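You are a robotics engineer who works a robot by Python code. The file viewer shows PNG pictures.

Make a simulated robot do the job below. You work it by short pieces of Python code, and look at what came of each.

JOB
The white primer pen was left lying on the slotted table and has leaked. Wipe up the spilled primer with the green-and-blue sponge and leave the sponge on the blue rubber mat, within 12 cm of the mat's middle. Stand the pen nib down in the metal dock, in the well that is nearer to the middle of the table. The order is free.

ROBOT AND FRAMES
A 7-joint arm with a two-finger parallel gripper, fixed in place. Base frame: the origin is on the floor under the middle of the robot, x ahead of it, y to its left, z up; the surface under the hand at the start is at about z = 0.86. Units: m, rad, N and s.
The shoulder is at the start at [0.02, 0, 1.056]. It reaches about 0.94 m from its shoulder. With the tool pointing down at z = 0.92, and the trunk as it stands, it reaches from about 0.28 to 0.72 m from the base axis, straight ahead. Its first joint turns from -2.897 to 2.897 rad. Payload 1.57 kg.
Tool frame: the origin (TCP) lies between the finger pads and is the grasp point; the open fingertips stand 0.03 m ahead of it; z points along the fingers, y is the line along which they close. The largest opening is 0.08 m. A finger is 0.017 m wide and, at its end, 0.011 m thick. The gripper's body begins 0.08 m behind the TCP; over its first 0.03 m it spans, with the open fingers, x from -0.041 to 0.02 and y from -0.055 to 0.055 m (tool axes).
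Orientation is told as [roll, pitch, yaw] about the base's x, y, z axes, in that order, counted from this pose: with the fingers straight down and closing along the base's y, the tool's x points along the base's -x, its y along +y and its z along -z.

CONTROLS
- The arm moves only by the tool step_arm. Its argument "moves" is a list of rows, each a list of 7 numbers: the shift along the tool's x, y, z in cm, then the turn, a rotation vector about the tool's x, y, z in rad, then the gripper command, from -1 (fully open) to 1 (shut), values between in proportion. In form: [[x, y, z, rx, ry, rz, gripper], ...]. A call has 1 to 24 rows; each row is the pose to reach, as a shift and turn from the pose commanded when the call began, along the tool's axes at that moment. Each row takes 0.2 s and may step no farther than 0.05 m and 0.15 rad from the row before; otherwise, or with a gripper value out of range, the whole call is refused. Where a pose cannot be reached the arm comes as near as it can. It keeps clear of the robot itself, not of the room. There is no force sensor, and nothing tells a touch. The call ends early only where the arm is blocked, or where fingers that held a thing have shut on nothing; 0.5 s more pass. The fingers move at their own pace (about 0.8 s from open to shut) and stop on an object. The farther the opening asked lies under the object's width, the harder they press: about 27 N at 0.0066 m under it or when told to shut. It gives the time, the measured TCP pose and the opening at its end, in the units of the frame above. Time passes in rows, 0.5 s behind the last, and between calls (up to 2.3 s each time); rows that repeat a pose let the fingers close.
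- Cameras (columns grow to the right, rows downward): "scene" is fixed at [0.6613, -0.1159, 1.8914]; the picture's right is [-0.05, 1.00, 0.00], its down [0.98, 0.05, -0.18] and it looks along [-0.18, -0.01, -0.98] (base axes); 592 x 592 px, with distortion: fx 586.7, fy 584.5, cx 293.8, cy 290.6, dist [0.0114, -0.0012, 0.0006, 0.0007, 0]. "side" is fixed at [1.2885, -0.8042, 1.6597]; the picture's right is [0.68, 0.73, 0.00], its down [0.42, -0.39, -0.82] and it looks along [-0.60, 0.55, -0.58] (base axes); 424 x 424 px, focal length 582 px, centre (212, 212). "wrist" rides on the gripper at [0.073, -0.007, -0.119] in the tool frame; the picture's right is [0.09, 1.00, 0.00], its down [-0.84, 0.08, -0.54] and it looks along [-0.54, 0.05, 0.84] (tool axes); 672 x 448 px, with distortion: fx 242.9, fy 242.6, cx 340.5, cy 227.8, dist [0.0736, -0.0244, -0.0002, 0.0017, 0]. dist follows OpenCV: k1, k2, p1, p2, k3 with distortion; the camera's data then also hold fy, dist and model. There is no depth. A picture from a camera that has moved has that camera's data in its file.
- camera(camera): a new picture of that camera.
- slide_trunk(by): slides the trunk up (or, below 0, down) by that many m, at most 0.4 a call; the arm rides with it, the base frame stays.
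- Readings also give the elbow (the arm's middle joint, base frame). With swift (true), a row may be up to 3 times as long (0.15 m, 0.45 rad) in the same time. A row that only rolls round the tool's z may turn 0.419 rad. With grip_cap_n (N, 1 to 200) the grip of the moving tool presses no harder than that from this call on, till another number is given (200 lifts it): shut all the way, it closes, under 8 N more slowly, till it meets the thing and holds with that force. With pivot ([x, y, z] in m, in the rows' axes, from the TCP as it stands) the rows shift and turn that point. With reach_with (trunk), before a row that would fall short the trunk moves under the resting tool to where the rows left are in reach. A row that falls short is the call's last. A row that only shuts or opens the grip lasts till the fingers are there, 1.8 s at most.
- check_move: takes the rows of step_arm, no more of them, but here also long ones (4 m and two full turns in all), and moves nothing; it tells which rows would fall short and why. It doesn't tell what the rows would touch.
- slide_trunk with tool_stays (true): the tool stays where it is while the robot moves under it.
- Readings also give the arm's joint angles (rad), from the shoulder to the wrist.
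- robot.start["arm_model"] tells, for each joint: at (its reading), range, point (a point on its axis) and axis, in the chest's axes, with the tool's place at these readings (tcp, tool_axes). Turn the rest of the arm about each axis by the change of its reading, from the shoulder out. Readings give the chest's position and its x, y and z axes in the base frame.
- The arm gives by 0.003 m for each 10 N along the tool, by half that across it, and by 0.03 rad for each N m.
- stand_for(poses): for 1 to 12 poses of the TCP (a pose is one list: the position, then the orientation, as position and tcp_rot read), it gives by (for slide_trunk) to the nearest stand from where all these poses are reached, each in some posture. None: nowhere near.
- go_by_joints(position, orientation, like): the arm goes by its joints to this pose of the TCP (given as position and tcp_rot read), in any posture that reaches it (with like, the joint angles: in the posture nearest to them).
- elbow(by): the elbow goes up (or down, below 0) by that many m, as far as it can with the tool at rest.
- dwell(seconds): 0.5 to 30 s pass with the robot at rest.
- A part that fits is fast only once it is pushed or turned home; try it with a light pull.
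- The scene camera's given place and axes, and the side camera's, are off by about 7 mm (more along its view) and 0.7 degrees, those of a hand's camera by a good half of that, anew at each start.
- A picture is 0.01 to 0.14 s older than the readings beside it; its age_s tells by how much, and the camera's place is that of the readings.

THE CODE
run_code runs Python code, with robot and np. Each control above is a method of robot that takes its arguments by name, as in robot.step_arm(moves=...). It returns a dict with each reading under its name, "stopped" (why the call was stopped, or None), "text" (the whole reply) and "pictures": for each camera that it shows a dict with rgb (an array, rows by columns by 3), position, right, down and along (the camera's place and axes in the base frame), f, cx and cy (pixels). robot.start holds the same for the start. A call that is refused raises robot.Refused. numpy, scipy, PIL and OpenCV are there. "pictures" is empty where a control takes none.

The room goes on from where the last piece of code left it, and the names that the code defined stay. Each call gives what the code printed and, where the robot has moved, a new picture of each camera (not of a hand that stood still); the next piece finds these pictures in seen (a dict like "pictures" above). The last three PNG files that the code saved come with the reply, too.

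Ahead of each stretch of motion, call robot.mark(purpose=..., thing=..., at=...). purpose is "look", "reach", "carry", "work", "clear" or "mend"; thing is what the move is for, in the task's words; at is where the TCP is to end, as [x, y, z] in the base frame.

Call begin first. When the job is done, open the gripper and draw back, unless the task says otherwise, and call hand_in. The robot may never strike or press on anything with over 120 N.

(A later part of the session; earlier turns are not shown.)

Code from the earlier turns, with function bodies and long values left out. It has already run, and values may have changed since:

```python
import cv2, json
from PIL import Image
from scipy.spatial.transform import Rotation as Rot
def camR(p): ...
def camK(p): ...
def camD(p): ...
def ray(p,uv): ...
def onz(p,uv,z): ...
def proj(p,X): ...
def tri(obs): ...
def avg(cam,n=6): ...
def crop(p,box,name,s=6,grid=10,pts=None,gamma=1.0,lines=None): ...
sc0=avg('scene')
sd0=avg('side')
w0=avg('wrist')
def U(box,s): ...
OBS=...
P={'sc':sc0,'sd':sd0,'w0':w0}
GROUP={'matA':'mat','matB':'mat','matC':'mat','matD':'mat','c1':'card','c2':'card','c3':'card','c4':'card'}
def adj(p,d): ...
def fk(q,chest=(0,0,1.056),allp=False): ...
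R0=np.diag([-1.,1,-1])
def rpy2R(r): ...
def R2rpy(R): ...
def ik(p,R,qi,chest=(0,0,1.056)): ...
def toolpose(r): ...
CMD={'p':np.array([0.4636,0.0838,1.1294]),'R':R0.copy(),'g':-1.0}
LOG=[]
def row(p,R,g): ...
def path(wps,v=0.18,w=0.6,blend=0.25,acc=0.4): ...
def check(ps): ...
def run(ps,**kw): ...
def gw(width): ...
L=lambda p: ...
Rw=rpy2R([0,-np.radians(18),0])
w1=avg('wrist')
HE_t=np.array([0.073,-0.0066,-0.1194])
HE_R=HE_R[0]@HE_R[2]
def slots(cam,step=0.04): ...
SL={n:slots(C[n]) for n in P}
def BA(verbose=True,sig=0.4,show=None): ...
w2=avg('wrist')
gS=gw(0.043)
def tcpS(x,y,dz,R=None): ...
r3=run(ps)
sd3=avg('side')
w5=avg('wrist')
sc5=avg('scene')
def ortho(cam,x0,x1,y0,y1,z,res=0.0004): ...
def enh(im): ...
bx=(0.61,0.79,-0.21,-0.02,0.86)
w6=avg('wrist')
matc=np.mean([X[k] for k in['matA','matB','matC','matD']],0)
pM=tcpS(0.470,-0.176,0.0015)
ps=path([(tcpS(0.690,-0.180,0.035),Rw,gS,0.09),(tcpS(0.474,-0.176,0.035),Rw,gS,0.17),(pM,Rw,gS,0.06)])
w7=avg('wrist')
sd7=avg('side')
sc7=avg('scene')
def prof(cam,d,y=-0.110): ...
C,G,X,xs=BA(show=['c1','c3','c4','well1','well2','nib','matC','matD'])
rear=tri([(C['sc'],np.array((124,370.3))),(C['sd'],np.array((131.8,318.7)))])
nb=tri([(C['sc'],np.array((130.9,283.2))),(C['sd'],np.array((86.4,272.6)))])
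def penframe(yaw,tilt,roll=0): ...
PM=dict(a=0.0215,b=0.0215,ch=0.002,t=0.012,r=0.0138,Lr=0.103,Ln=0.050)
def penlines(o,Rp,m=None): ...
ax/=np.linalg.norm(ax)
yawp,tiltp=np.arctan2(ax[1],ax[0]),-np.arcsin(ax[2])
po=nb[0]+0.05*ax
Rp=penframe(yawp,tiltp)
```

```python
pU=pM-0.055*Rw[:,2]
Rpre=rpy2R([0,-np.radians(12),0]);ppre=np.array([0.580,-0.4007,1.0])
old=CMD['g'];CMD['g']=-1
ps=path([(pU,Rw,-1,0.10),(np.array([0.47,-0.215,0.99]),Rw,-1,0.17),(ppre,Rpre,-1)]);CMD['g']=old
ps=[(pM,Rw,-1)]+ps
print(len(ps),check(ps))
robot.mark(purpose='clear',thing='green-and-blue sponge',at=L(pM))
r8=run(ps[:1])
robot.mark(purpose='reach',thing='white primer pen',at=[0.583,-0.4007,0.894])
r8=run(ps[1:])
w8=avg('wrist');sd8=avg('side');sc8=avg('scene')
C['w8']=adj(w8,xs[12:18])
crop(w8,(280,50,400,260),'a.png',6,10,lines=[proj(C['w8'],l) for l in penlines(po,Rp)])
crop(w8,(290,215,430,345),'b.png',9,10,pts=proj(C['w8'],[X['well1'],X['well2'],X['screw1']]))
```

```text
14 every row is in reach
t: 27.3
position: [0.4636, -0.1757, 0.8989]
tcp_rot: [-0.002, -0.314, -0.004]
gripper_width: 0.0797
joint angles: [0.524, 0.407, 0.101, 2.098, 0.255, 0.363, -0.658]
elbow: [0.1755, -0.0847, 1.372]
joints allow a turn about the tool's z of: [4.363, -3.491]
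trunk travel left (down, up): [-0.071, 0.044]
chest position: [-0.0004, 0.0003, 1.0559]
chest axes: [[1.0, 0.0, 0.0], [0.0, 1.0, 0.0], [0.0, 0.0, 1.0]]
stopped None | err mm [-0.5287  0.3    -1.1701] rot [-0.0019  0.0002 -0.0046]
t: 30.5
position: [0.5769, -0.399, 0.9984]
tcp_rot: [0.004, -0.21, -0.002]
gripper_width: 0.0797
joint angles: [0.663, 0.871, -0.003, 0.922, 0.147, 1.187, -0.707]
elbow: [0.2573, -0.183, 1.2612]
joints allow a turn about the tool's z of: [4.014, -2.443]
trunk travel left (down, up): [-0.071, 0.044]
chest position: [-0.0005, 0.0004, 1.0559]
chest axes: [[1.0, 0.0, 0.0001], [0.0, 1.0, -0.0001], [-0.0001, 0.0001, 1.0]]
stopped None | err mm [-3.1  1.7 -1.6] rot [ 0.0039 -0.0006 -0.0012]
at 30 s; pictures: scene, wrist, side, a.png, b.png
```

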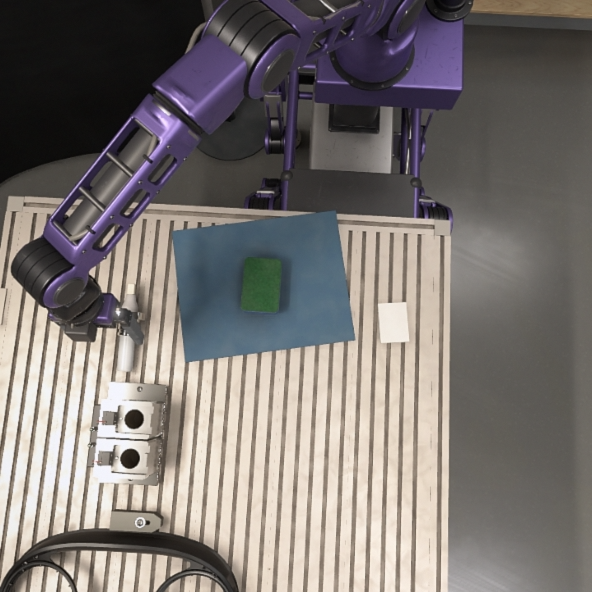

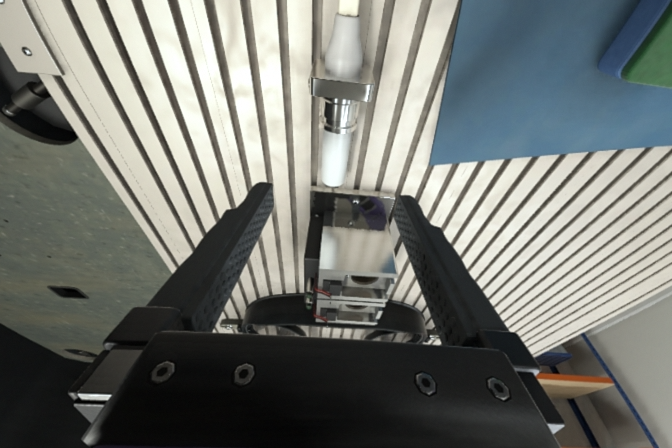

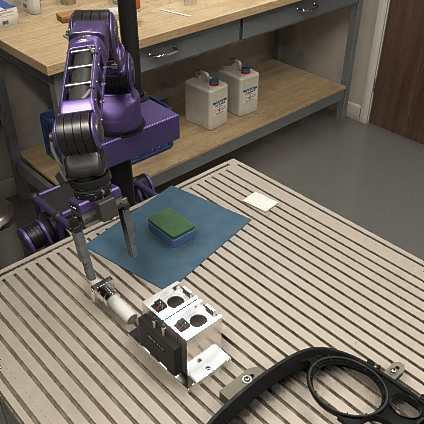

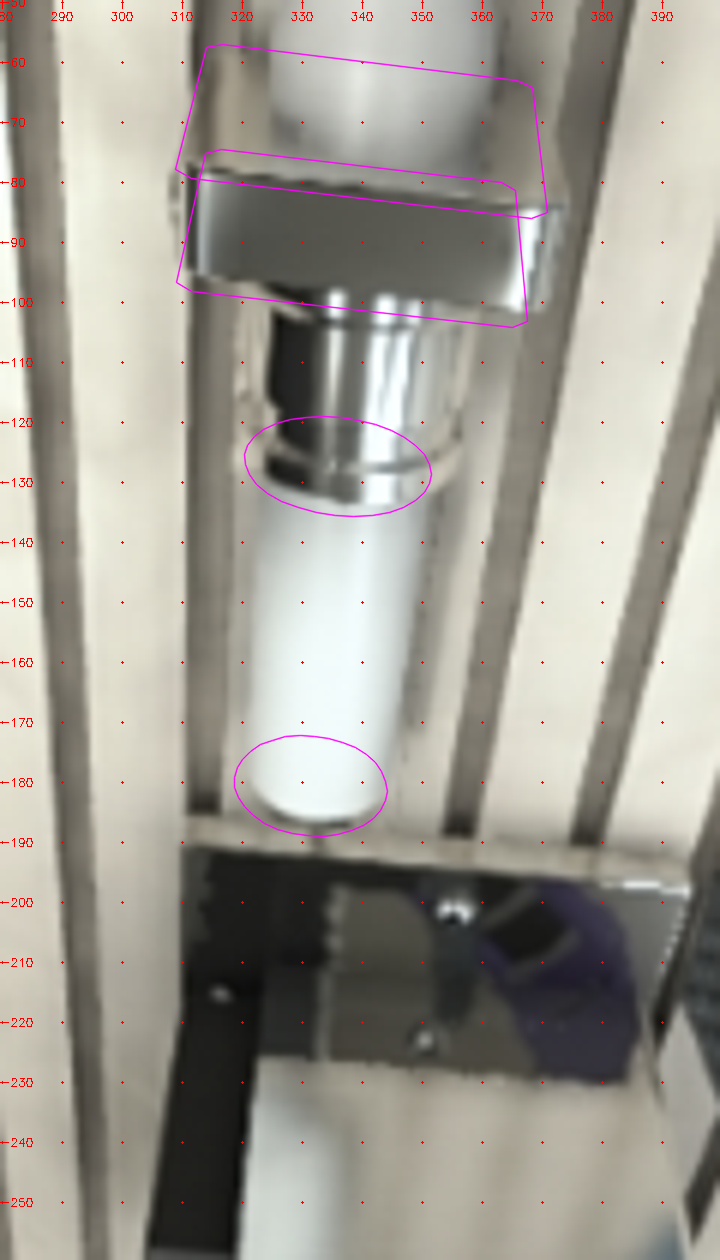

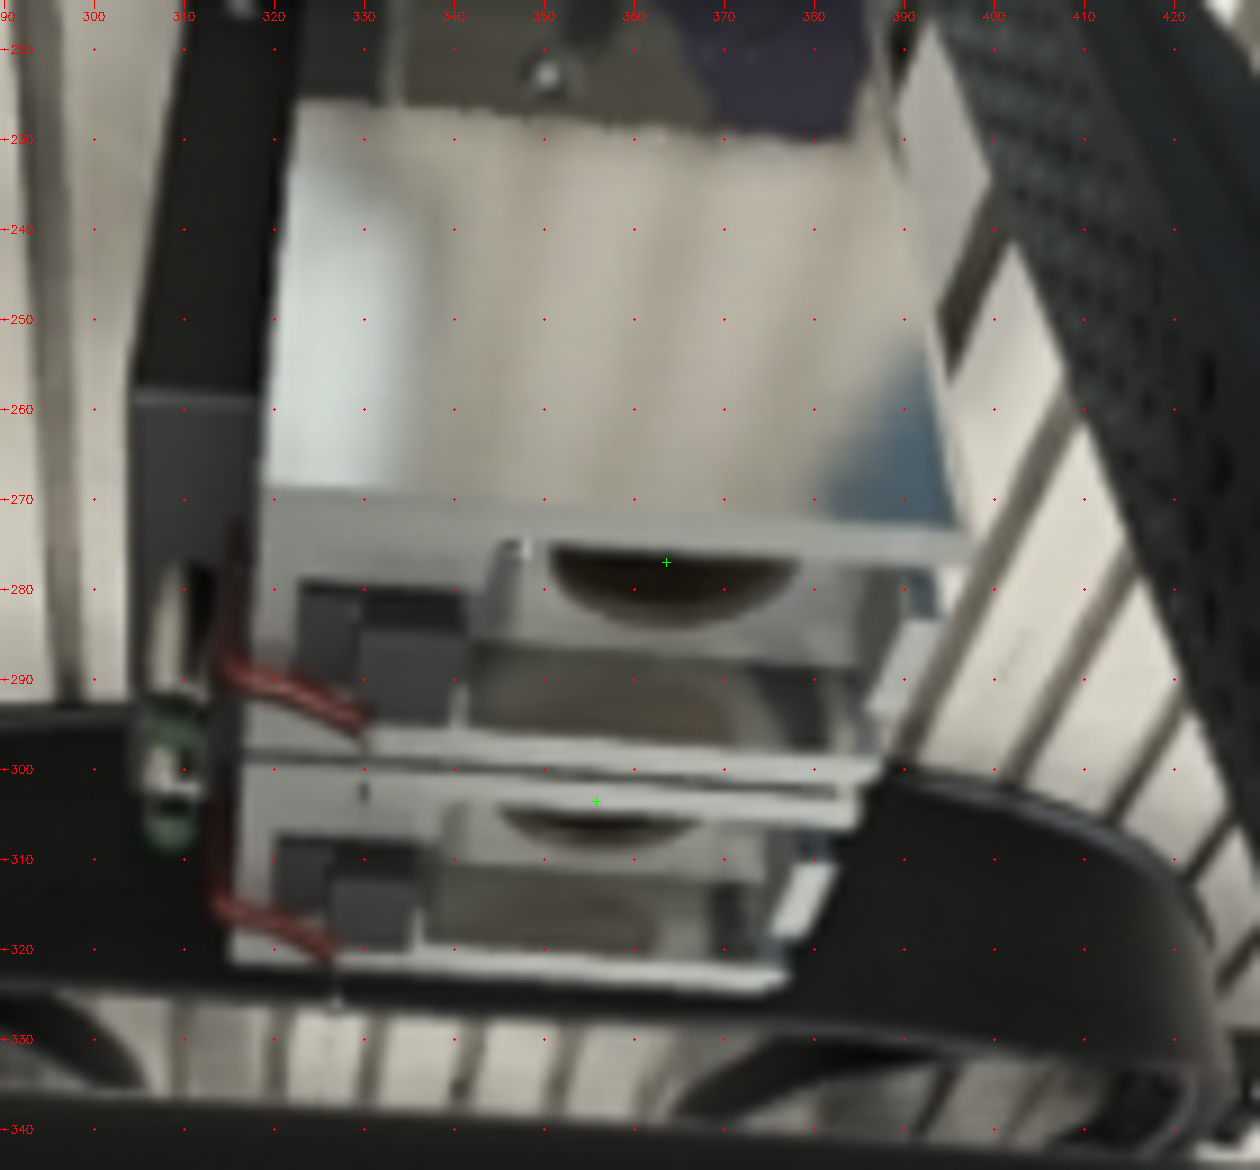

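```python
P['w8']=w8;SL['w8']=slots(C['w8'],0.03)
OBS.update({'dNR':{'w8':(318.7,268.5),'sd':(141.5,301),'w7':(84.5,384.7)},
'dNL':{'w8':(397.3,273.2),'sd':(177,280.5),'w0':(42.5,261.5)},
'dFR':{'w8':(315,321.6),'sd':(186,340.7)},
'dFL':{'w8':(376.5,324.8),'sd':(222,316.8),'w0':(79.5,313.7),'sc':(144.3,479.3)}})
OBS['screw1']['w8']=(355.3,201.5);OBS['screw1']['w7']=(157.5,297.5);OBS['matD']['w8']=(429.3,165.2)
for k in['dNR','dNL','dFR','dFL']:GROUP[k]='dock'
C,G,X,xs=BA(show=['well1','well2','nib','matD','screw1','dNR','dNL','dFR','dFL'])
def orthog(cam,x0,x1,y0,y1,z,res=0.0002,gamma=1):
    im=ortho(cam,x0,x1,y0,y1,z,res);im=(255*(im/255.)**gamma).astype(np.uint8).copy()
    for x in np.arange(np.ceil(x0*100),x1*100):
        cv2.putText(im,'%d'%(x*10),(0,int((x/100-x0)/res)+4),0,0.38,(255,0,0),1)
        for y in np.arange(np.ceil(y0*100),y1*100):
            cv2.circle(im,(int(round((y/100-y0)/res)),int(round((x/100-x0)/res))),1,(255,0,0),-1)
    for y in np.arange(np.ceil(y0*100),y1*100): cv2.putText(im,'%d'%(-y*10),(int((y/100-y0)/res)-10,12),0,0.38,(255,0,0),1)
    return im
db=(0.665,0.81,-0.42,-0.32)
Image.fromarray(np.hstack([orthog(C[n],*db,G['dock'],gamma=g_) for n,g_ in[('sc',2.5),('w8',1),('w0',1)]])).save('a.png')
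Image.fromarray(np.hstack([orthog(C[n],*db,X['well2'][2],gamma=g_) for n,g_ in[('sc',2.5),('w8',1),('sd',2)]])).save('b.png')
for c_,r in LOG:
    q=np.array(r['joint angles']);print((fk(q,r['chest position'])[0]-c_['p'])*1000,(np.array(r['position'])-c_['p'])*1000)
for w_,i in[(w1,0),(w2,1),(w7,6),(w8,8)]:
    R=camR(w_).T@HE_R;c_=LOG[i][0];print('cam',(w_['position']-R@HE_t-c_['p'])*1000,Rot.from_matrix(R@c_['R'].T).as_rotvec())
crop(sd3,(240,150,325,235),'c.png',10,10,gamma=0.7)
```

```text
cost 33.85878437754441
[[ 0.0023 -0.0024  0.0042 -0.0032  0.0057 -0.0025]
 [-0.0033 -0.0033  0.0023 -0.0106 -0.0007 -0.0033]
 [ 0.0022 -0.0013  0.0038 -0.0013  0.0073 -0.0041]
 [-0.0003 -0.0001  0.0005  0.0002 -0.0001 -0.0011]
 [-0.0003  0.0001  0.0004 -0.0003 -0.0006 -0.0001]
 [ 0.0001  0.0001 -0.     -0.0002 -0.0006 -0.0007]
 [ 0.0002  0.0002 -0.0001 -0.001   0.0014  0.0009]
 [ 0.0001 -0.0002 -0.0003  0.0004  0.0005 -0.0001]
 [-0.0003  0.     -0.0003  0.0006 -0.0005  0.0006]]
sd he [0.0003 0.0005 0.0012 0.001  0.0015 0.0014]
{'card': 0.8651, 'dock': 0.9559, 'mat': 0.8624, 'table': 0.8597} [0.0011 0.0011 0.0011 0.0011]
tb [ 2.7236 24.9491 -1.025  41.0553] ft [ 0.3906 -0.3404  0.0625  0.1724  0.1573 -0.3511  0.0895  0.1244]
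matD [ 0.6092 -0.299   0.8624] [0.001  0.0006 0.0011] {'sc': (-0.2, -0.1), 'w0': (0.4, 0.0), 'w7': (-0.7, 0.1), 'w8': (0.2, -0.0)}
well1 [ 0.7059 -0.3568  0.9436] [0.0012 0.0008 0.0015] {'sc': (-0.0, -0.0), 'sd': (0.1, 0.0)}
well2 [ 0.7659 -0.3569  0.9435] [0.0012 0.0008 0.0014] {'sc': (0.0, 0.0), 'sd': (-0.0, -0.0)}
nib [ 0.4799 -0.3999  0.8886] [0.0013 0.0009 0.0017] {'sc': (-0.0, -0.0), 'sd': (0.1, 0.0)}
screw1 [ 0.6593 -0.3713  0.8698] [0.0012 0.0008 0.0013] {'sc': (0.3, 0.0), 'w0': (-0.5, 0.4), 'w8': (-0.2, -0.3), 'w7': (0.5, -0.7)}
dNR [ 0.6768 -0.4067  0.9559] [0.0013 0.0008 0.0011] {'w8': (0.3, -0.4), 'sd': (-0.1, 0.3), 'w7': (0.1, 0.2)}
dNL [ 0.6773 -0.3293  0.9559] [0.0011 0.0007 0.0011] {'w8': (0.3, 0.5), 'sd': (-0.5, 0.1), 'w0': (0.1, 0.0)}
dFR [ 0.7949 -0.4078  0.9559] [0.0014 0.0009 0.0011] {'w8': (-0.1, -0.1), 'sd': (0.0, -0.0)}
dFL [ 0.7943 -0.3286  0.9558] [0.0012 0.0008 0.0011] {'w8': (-1.3, -0.1), 'sd': (0.1, -1.0), 'w0': (0.3, -0.0), 'sc': (-0.3, 0.1)}
[-0.2841  1.927  -0.9247] [0.8191 1.7171 0.3113]
[ 0.7408  1.3112 -0.199 ] [0.6369 0.7949 0.5299]
[0.6802 0.8813 1.3817] [0.9713 1.5    2.0299]
[-0.8099  1.4448  1.7488] [0.1713 2.4    2.0299]
[-0.9746  0.6612  0.7956] [ 0.3713 -0.3     1.2299]
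[0.2634 1.6899 0.4929] [0.6713 1.7    1.1299]
[-0.9542  1.6025  0.279 ] [-0.4287  1.3     0.1299]
[-1.3016  1.5233 -1.1459] [-0.5287  0.3    -1.1701]
[-2.9517  2.6896 -1.7433] [-3.1  1.7 -1.6]
cam [-0.4193  0.088  -0.2152] [-0.0015 -0.0005  0.0017]
cam [-0.4285  1.095  -1.065 ] [-0.0013 -0.0032 -0.0006]
cam [-0.7839  1.1588  0.3531] [-0.0004 -0.0021 -0.0047]
cam [-3.6744  2.6474 -3.0087] [ 0.0041 -0.0029 -0.0008]
at 30 s; pictures: a.png, b.png, c.png
```

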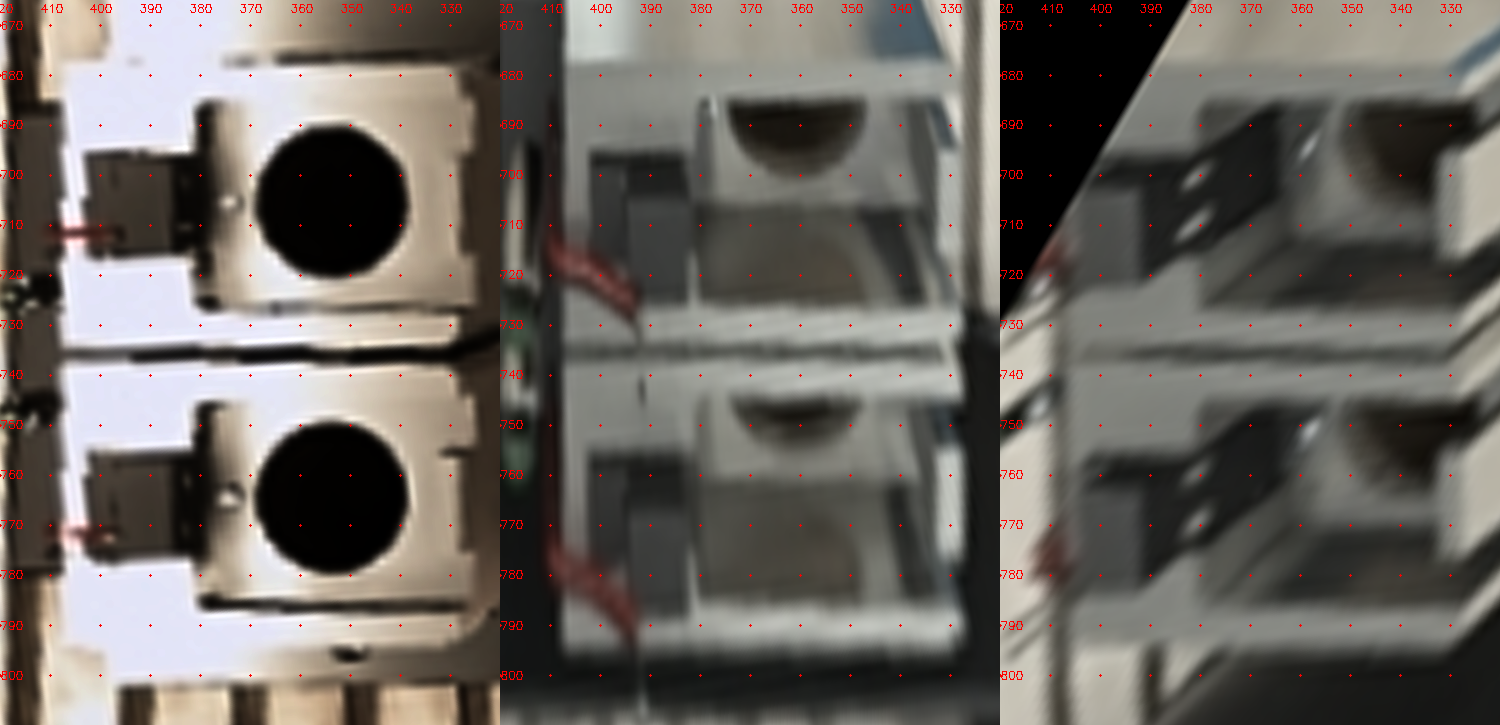

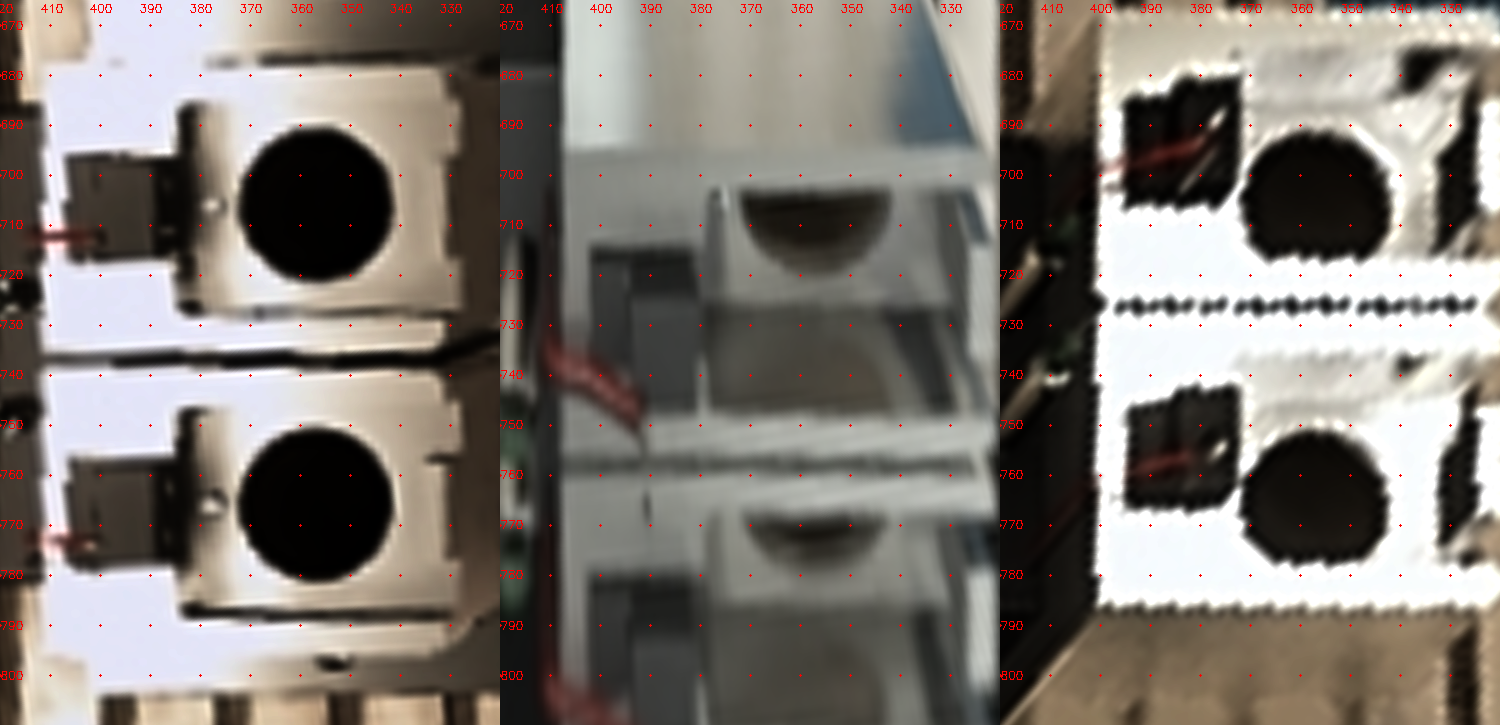

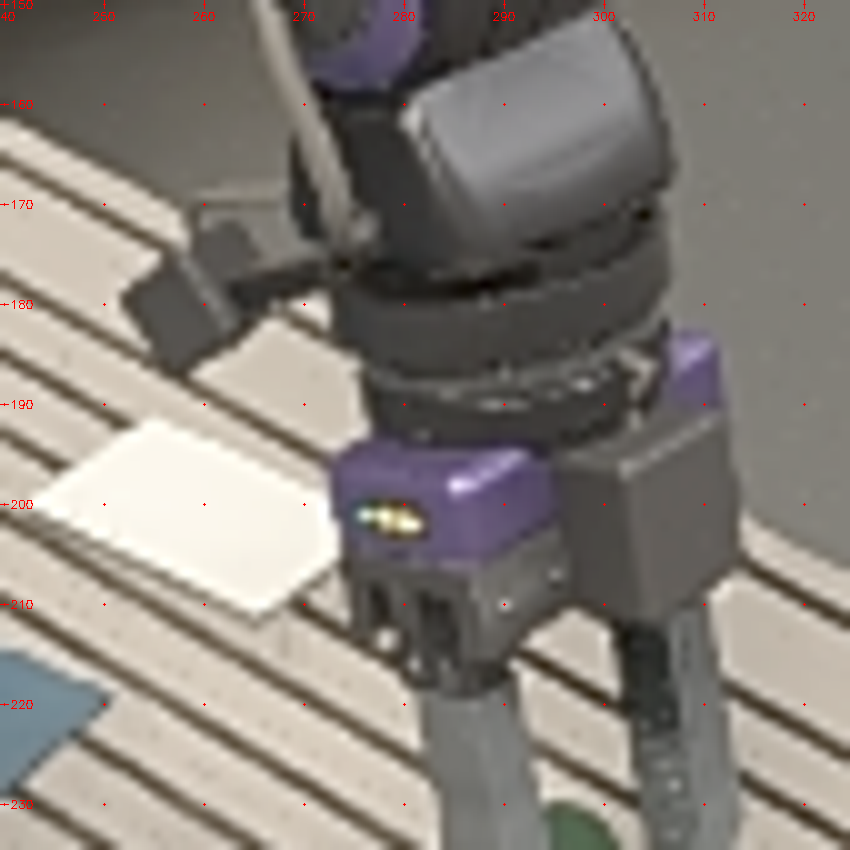

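```python
r=robot.camera(camera='wrist');print({k:v for k,v in r.items() if k!='pictures'})
w8b=avg('wrist');print(w8b['position'],w8['position'],r8['pictures']['wrist']['position'] if r8['pictures'] else None)
def tcpcam(w_):
    R=camR(w_).T@HE_R;return w_['position']-R@HE_t,R
print(tcpcam(w8b)[0])
g1=w8['rgb'][20:170,230:440].mean(2).astype(np.float32);g2=w8b['rgb'][20:170,230:440].mean(2).astype(np.float32)
print(cv2.findTransformECC(g1,g2,np.eye(2,3,dtype=np.float32),cv2.MOTION_TRANSLATION))
# camera housing in tool frame (plane y=-0.02..0)
sdC=C['sd'];p3,R3=toolpose(r3)
for uv in[(251.5,179.5),(257,187.5),(258.5,169),(258,175)]:
    o=R3.T@(sdC['position']-p3);d=R3.T@ray(sdC,uv);print(uv,[o+d*(yy-o[1])/d[1] for yy in(-0.02,-0.007)])
pP=np.array([0.584,-0.4,0.894])
q=np.array(r8['joint angles'])
for p,pit in[(pP,0),((0.58,-0.4,0.95),-3),((0.59,-0.39,1.0),-20),((0.62,-0.38,1.05),-45),((0.66,-0.37,1.08),-70),((0.70,-0.36,1.085),-85),((0.748,-0.357,1.075),-95),((0.748,-0.357,0.996),-95)]:
    q,e1,e2=ik(np.array(p),rpy2R([0,np.radians(pit),0]),q);pts=fk(q,allp=True)[2];print(p,pit,q,round(e1,4),pts[3],pts[5])
PM.update(a=0.022,b=0.020,r=0.013,Lr=0.100)
po=np.array([0.5295,-0.4000,0.8810]);Rp=penframe(0,np.radians(4.6))
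crop(w8,(290,0,400,200),'a.png',7,10,lines=[proj(C['w8'],l) for l in penlines(po,Rp)])
crop(w7,(0,190,210,330),'b.png',6,20,gamma=0.7,lines=[proj(C['w7'],l) for l in penlines(po,Rp)])
```

```text
{'stopped': None, 'text': 'taken', 'taken': ''}
[ 0.4798 -0.405   1.0983] [ 0.4798 -0.405   1.0983] None
[ 0.5763 -0.3981  0.997 ]
(0.9997321800135764, array([[ 1.    ,  0.    , -0.0016],
       [ 0.    ,  1.    ,  0.0032]], dtype=float32))
(251.5, 179.5) [array([ 0.0928, -0.02  , -0.1368]), array([ 0.1077, -0.007 , -0.1298])]
(257, 187.5) [array([ 0.0807, -0.02  , -0.1201]), array([ 0.0954, -0.007 , -0.1128])]
(258.5, 169) [array([ 0.0649, -0.02  , -0.1635]), array([ 0.0793, -0.007 , -0.1569])]
(258, 175) [array([ 0.07  , -0.02  , -0.1496]), array([ 0.0845, -0.007 , -0.1428])]
[ 0.584 -0.4    0.894] 0 [ 0.5942  1.151  -0.0699  0.6688  0.0658  1.3232 -0.6388] 0.0 [ 0.3031 -0.1943  1.17  ] [ 0.584 -0.4    1.119]
(0.58, -0.4, 0.95) -3 [ 0.61    1.0384 -0.057   0.7299  0.0825  1.3327 -0.6556] 0.0 [ 0.288  -0.1898  1.2078] [ 0.5682 -0.4     1.1747]
(0.59, -0.39, 1.0) -20 [ 0.6906  0.8019  0.0412  1.0695  0.2178  1.0036 -0.7586] 0.0 [ 0.2396 -0.1796  1.2805] [ 0.513  -0.39    1.2114]
(0.62, -0.38, 1.05) -45 [ 0.9241  0.6782  0.3402  1.3366  0.5095  0.5943 -1.0667] 0.0 [ 0.1816 -0.1941  1.315 ] [ 0.4609 -0.38    1.2091]
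(0.66, -0.37, 1.08) -70 [ 1.3541  0.9705  1.0992  1.4692  0.4641  0.143  -1.3992] 0.0 [ 0.1172 -0.2923  1.2458] [ 0.4486 -0.37    1.157 ]
(0.7, -0.36, 1.085) -85 [ 1.37    1.3605  1.4511  1.4319  0.2387 -0.0393 -1.5804] 0.0 [ 0.1254 -0.3388  1.1269] [ 0.4759 -0.36    1.1046]
(0.748, -0.357, 1.075) -95 [ 1.2275  1.6597  1.6952  1.2521  0.0555 -0.0137 -1.7513] 0.0 [ 0.1744 -0.326   1.0284] [ 0.5239 -0.357   1.0554]
(0.748, -0.357, 0.996) -95 [ 1.2113  1.8575  1.7657  1.2231 -0.0423  0.0309 -1.8625] 0.0 [ 0.1752 -0.3126  0.9608] [ 0.5239 -0.357   0.9764]
at 30 s; pictures: a.png, b.png
```

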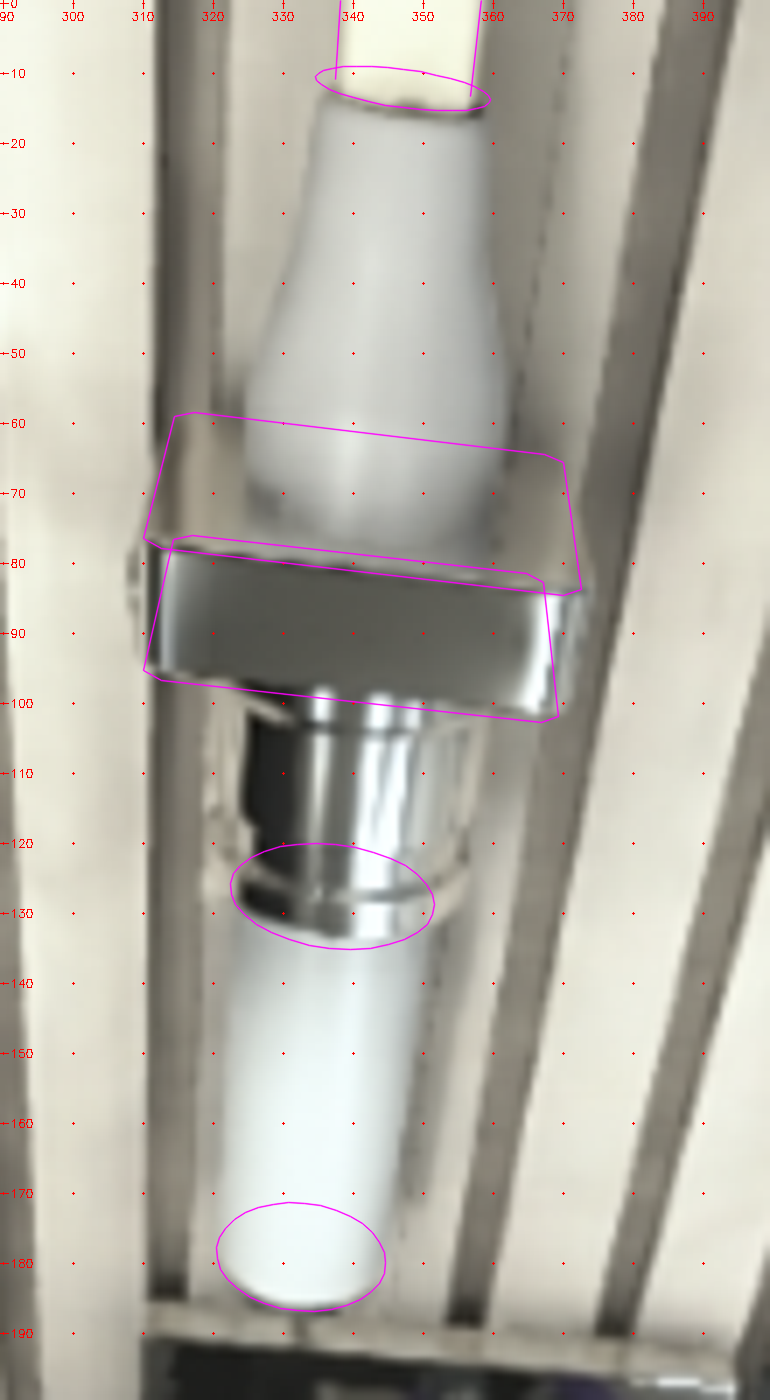

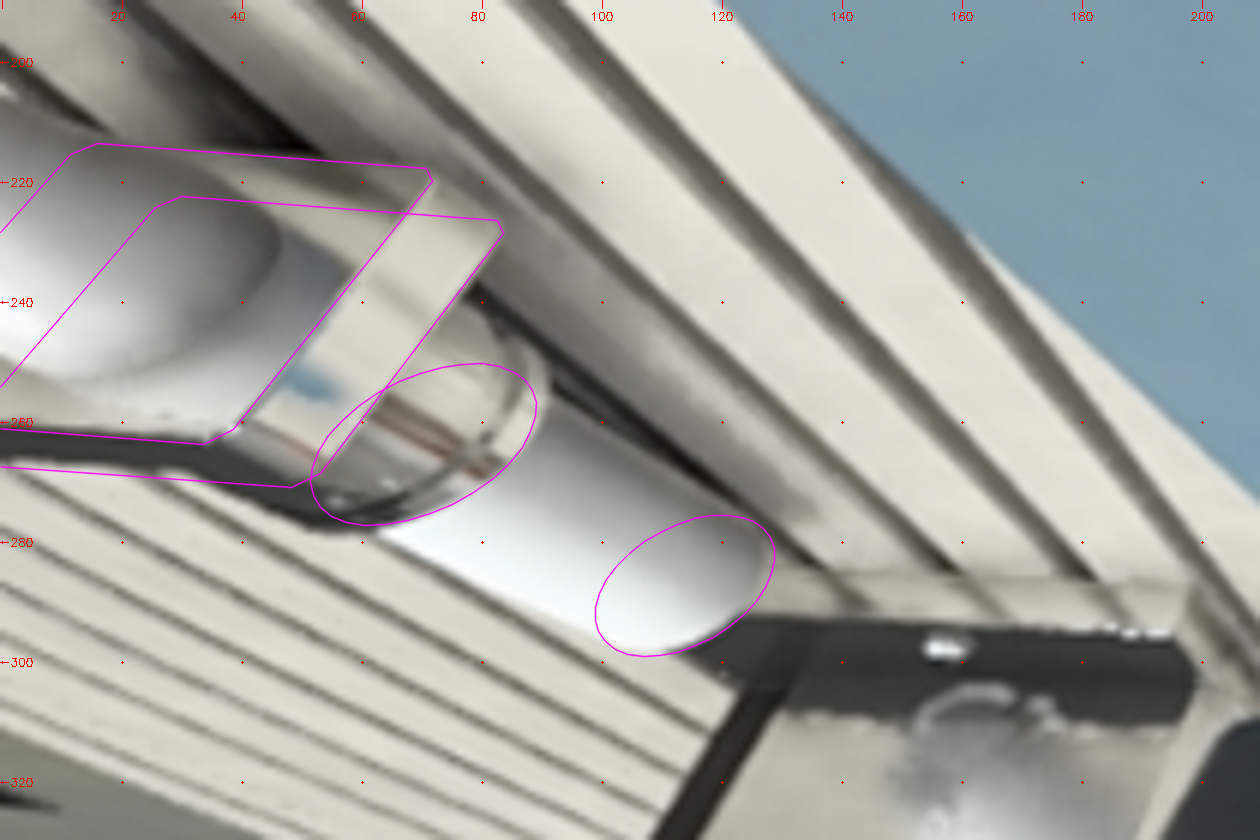

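```python
def rebase(dp,dr=(0,0,0)):
    CMD['p']=CMD['p']+np.array(dp);CMD['R']=Rot.from_rotvec(dr).as_matrix()@CMD['R']
rebase([-0.0025,0.002,-0.0017],[0.002,-0.001,-0.002])
pP=np.array([0.586,-0.4000,0.8950]);gP=gw(0.052)
ps=path([(pP+[-0.001,0,0.04],rpy2R([0,-0.02,0]),gP,0.11),(pP,R0,gP,0.06)]);print(len(ps),check(ps))
robot.mark(purpose='reach',thing='white primer pen',at=L(pP))
r9=run(ps)
w9=avg('wrist');sd9=avg('side');sc9=avg('scene')
C['w9']=adj(w9,xs[12:18]);print(tcpcam(w9)[0],R2rpy(tcpcam(w9)[1]),fk(np.array(r9['joint angles']),r9['chest position'])[0])
crop(w9,(230,0,450,330),'a.png',4,20,lines=[proj(C['w9'],l) for l in penlines(po,Rp)[:4]])
crop(sd9,(75,240,175,345),'b.png',9,10)
```

```text
9 every row is in reach
t: 32.7
position: [0.5873, -0.4006, 0.8958]
tcp_rot: [-0.007, 0.004, 0.0]
gripper_width: 0.0525
joint angles: [0.593, 1.178, -0.068, 0.607, 0.058, 1.356, -0.63]
elbow: [0.3047, -0.194, 1.1593]
joints allow a turn about the tool's z of: [3.84, -2.443]
trunk travel left (down, up): [-0.071, 0.044]
chest position: [-0.0003, 0.0003, 1.0559]
chest axes: [[1.0, 0.0, -0.0001], [0.0, 1.0, 0.0], [0.0001, 0.0, 1.0]]
stopped None | err mm [ 1.3 -0.6  0.8] rot [-0.007  0.004  0.   ]
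[ 0.5893 -0.4024  0.896 ] [-0.0055  0.0036  0.    ] [ 0.5885 -0.4015  0.8967]
at 33 s; pictures: scene, wrist, side, a.png, b.png
```

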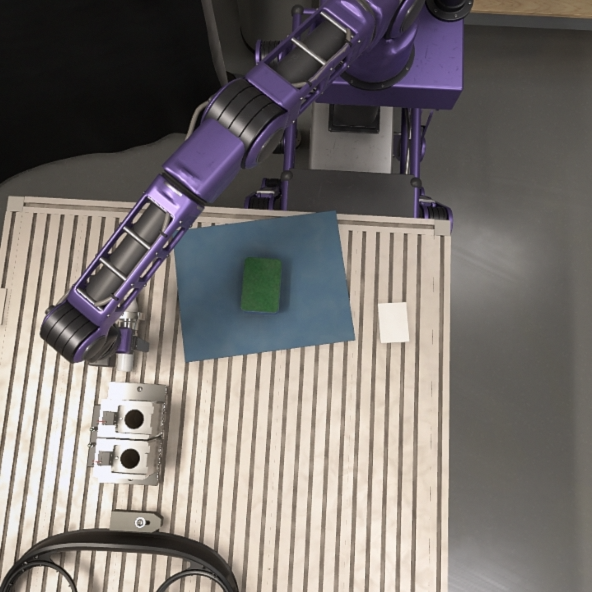

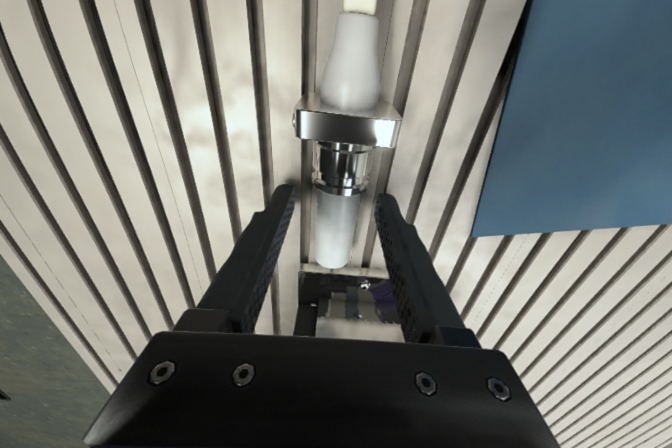

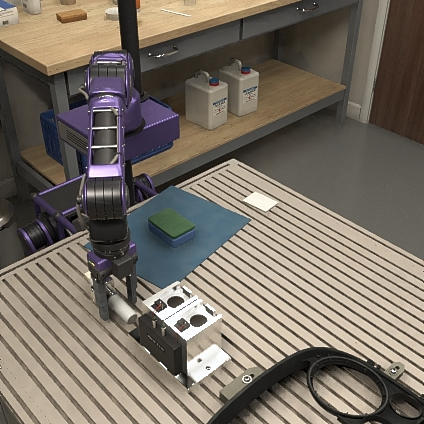

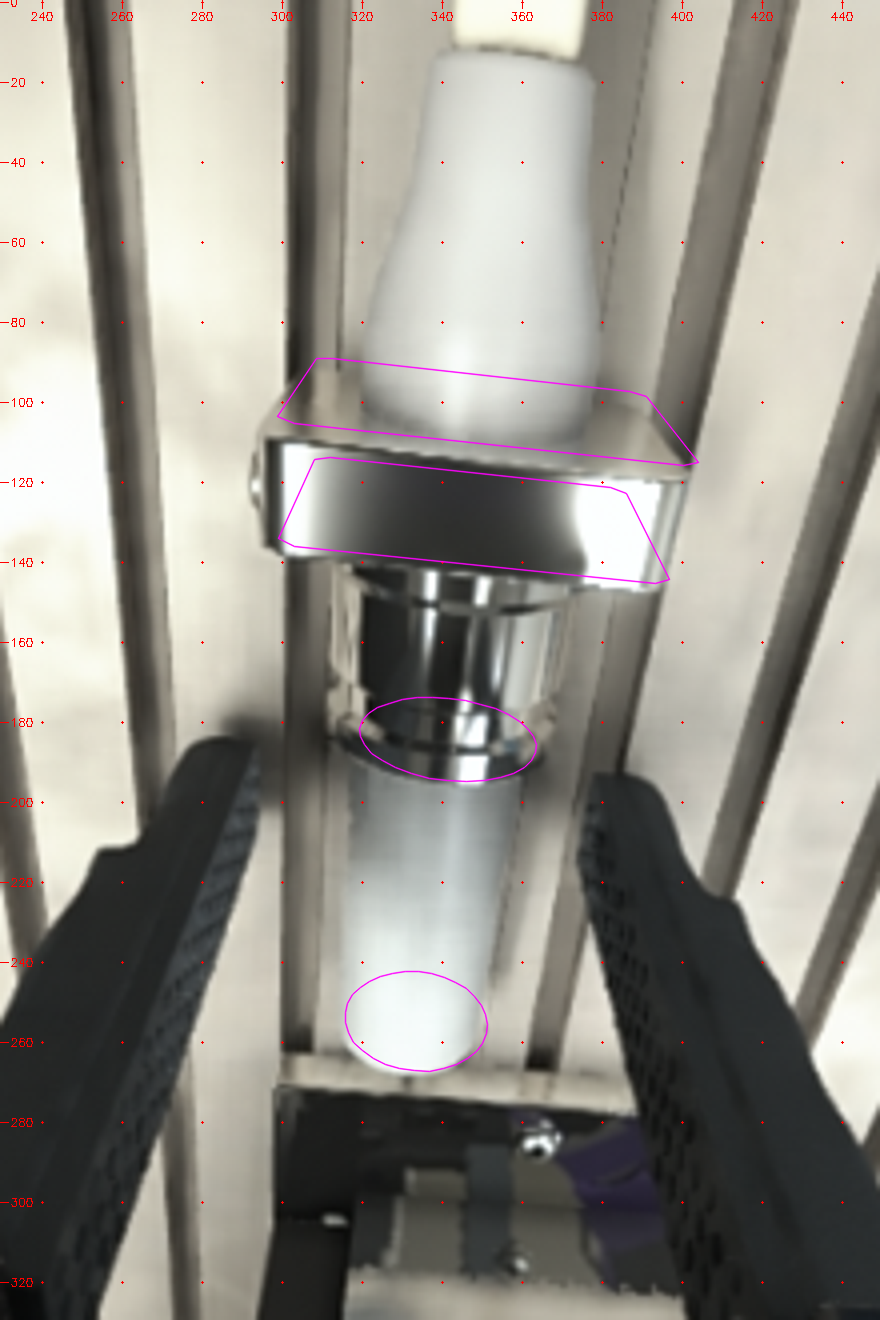

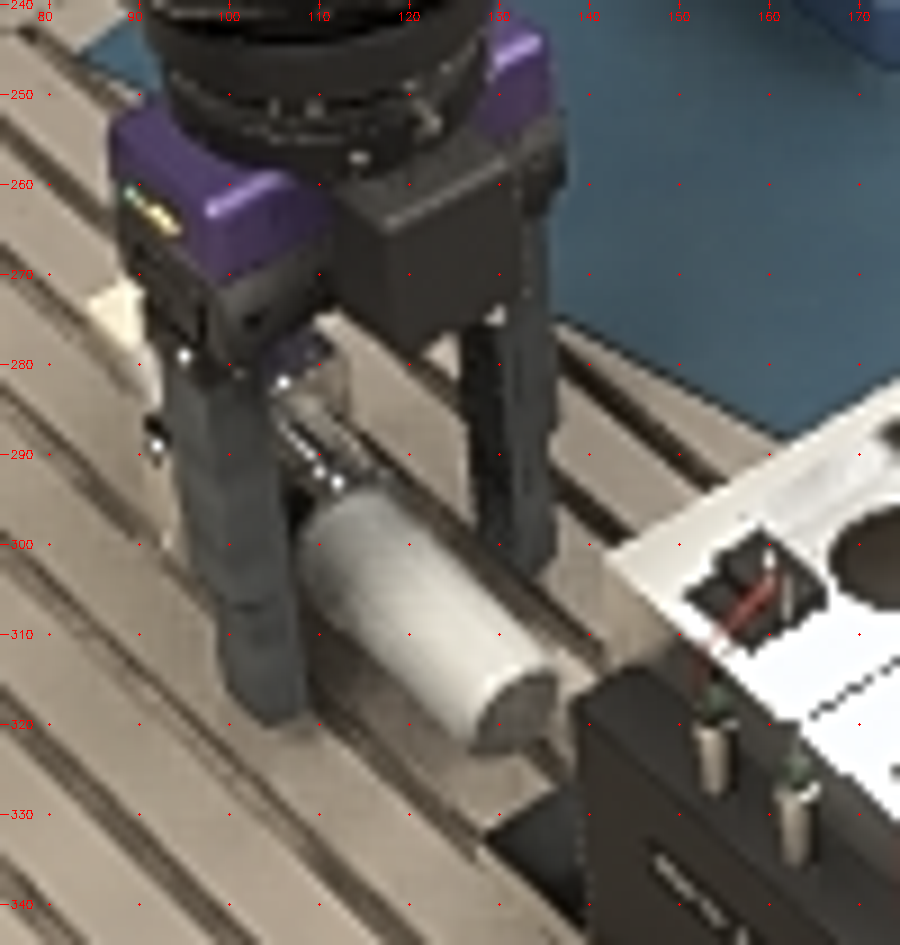

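```python
rebase([0.0020,-0.0012,0.0013],[-0.003,0.001,0.0005])
pP=np.array([0.5878,-0.4000,0.8955])
r10=run([(pP,R0,1)],grip_cap_n=26)
w10=avg('wrist');sd10=avg('side')
C['w10']=adj(w10,xs[12:18]);print(tcpcam(w10)[0],R2rpy(tcpcam(w10)[1]),fk(np.array(r10['joint angles']),r10['chest position'])[0])
crop(w10,(230,0,450,330),'a.png',4,20,lines=[proj(C['w10'],l) for l in penlines(po,Rp)[:4]])
crop(sd10,(75,240,175,345),'b.png',9,10)
```

```text
t: 33.4
position: [0.5893, -0.3998, 0.8949]
tcp_rot: [0.0, 0.006, 0.001]
gripper_width: 0.0246
joint angles: [0.593, 1.178, -0.065, 0.613, 0.059, 1.358, -0.63]
elbow: [0.3043, -0.1924, 1.16]
joints allow a turn about the tool's z of: [3.84, -2.443]
trunk travel left (down, up): [-0.071, 0.044]
chest position: [-0.0004, 0.0003, 1.0559]
chest axes: [[1.0, 0.0, 0.0], [0.0, 1.0, 0.0001], [0.0, -0.0001, 1.0]]
stopped None | err mm [ 1.5  0.2 -0.6] rot [-0.     0.006  0.001]
[ 0.5862 -0.3998  0.895 ] [-0.001   0.0051 -0.0001] [ 0.5875 -0.3992  0.8945]
at 33 s; pictures: scene, wrist, side, a.png, b.png
```

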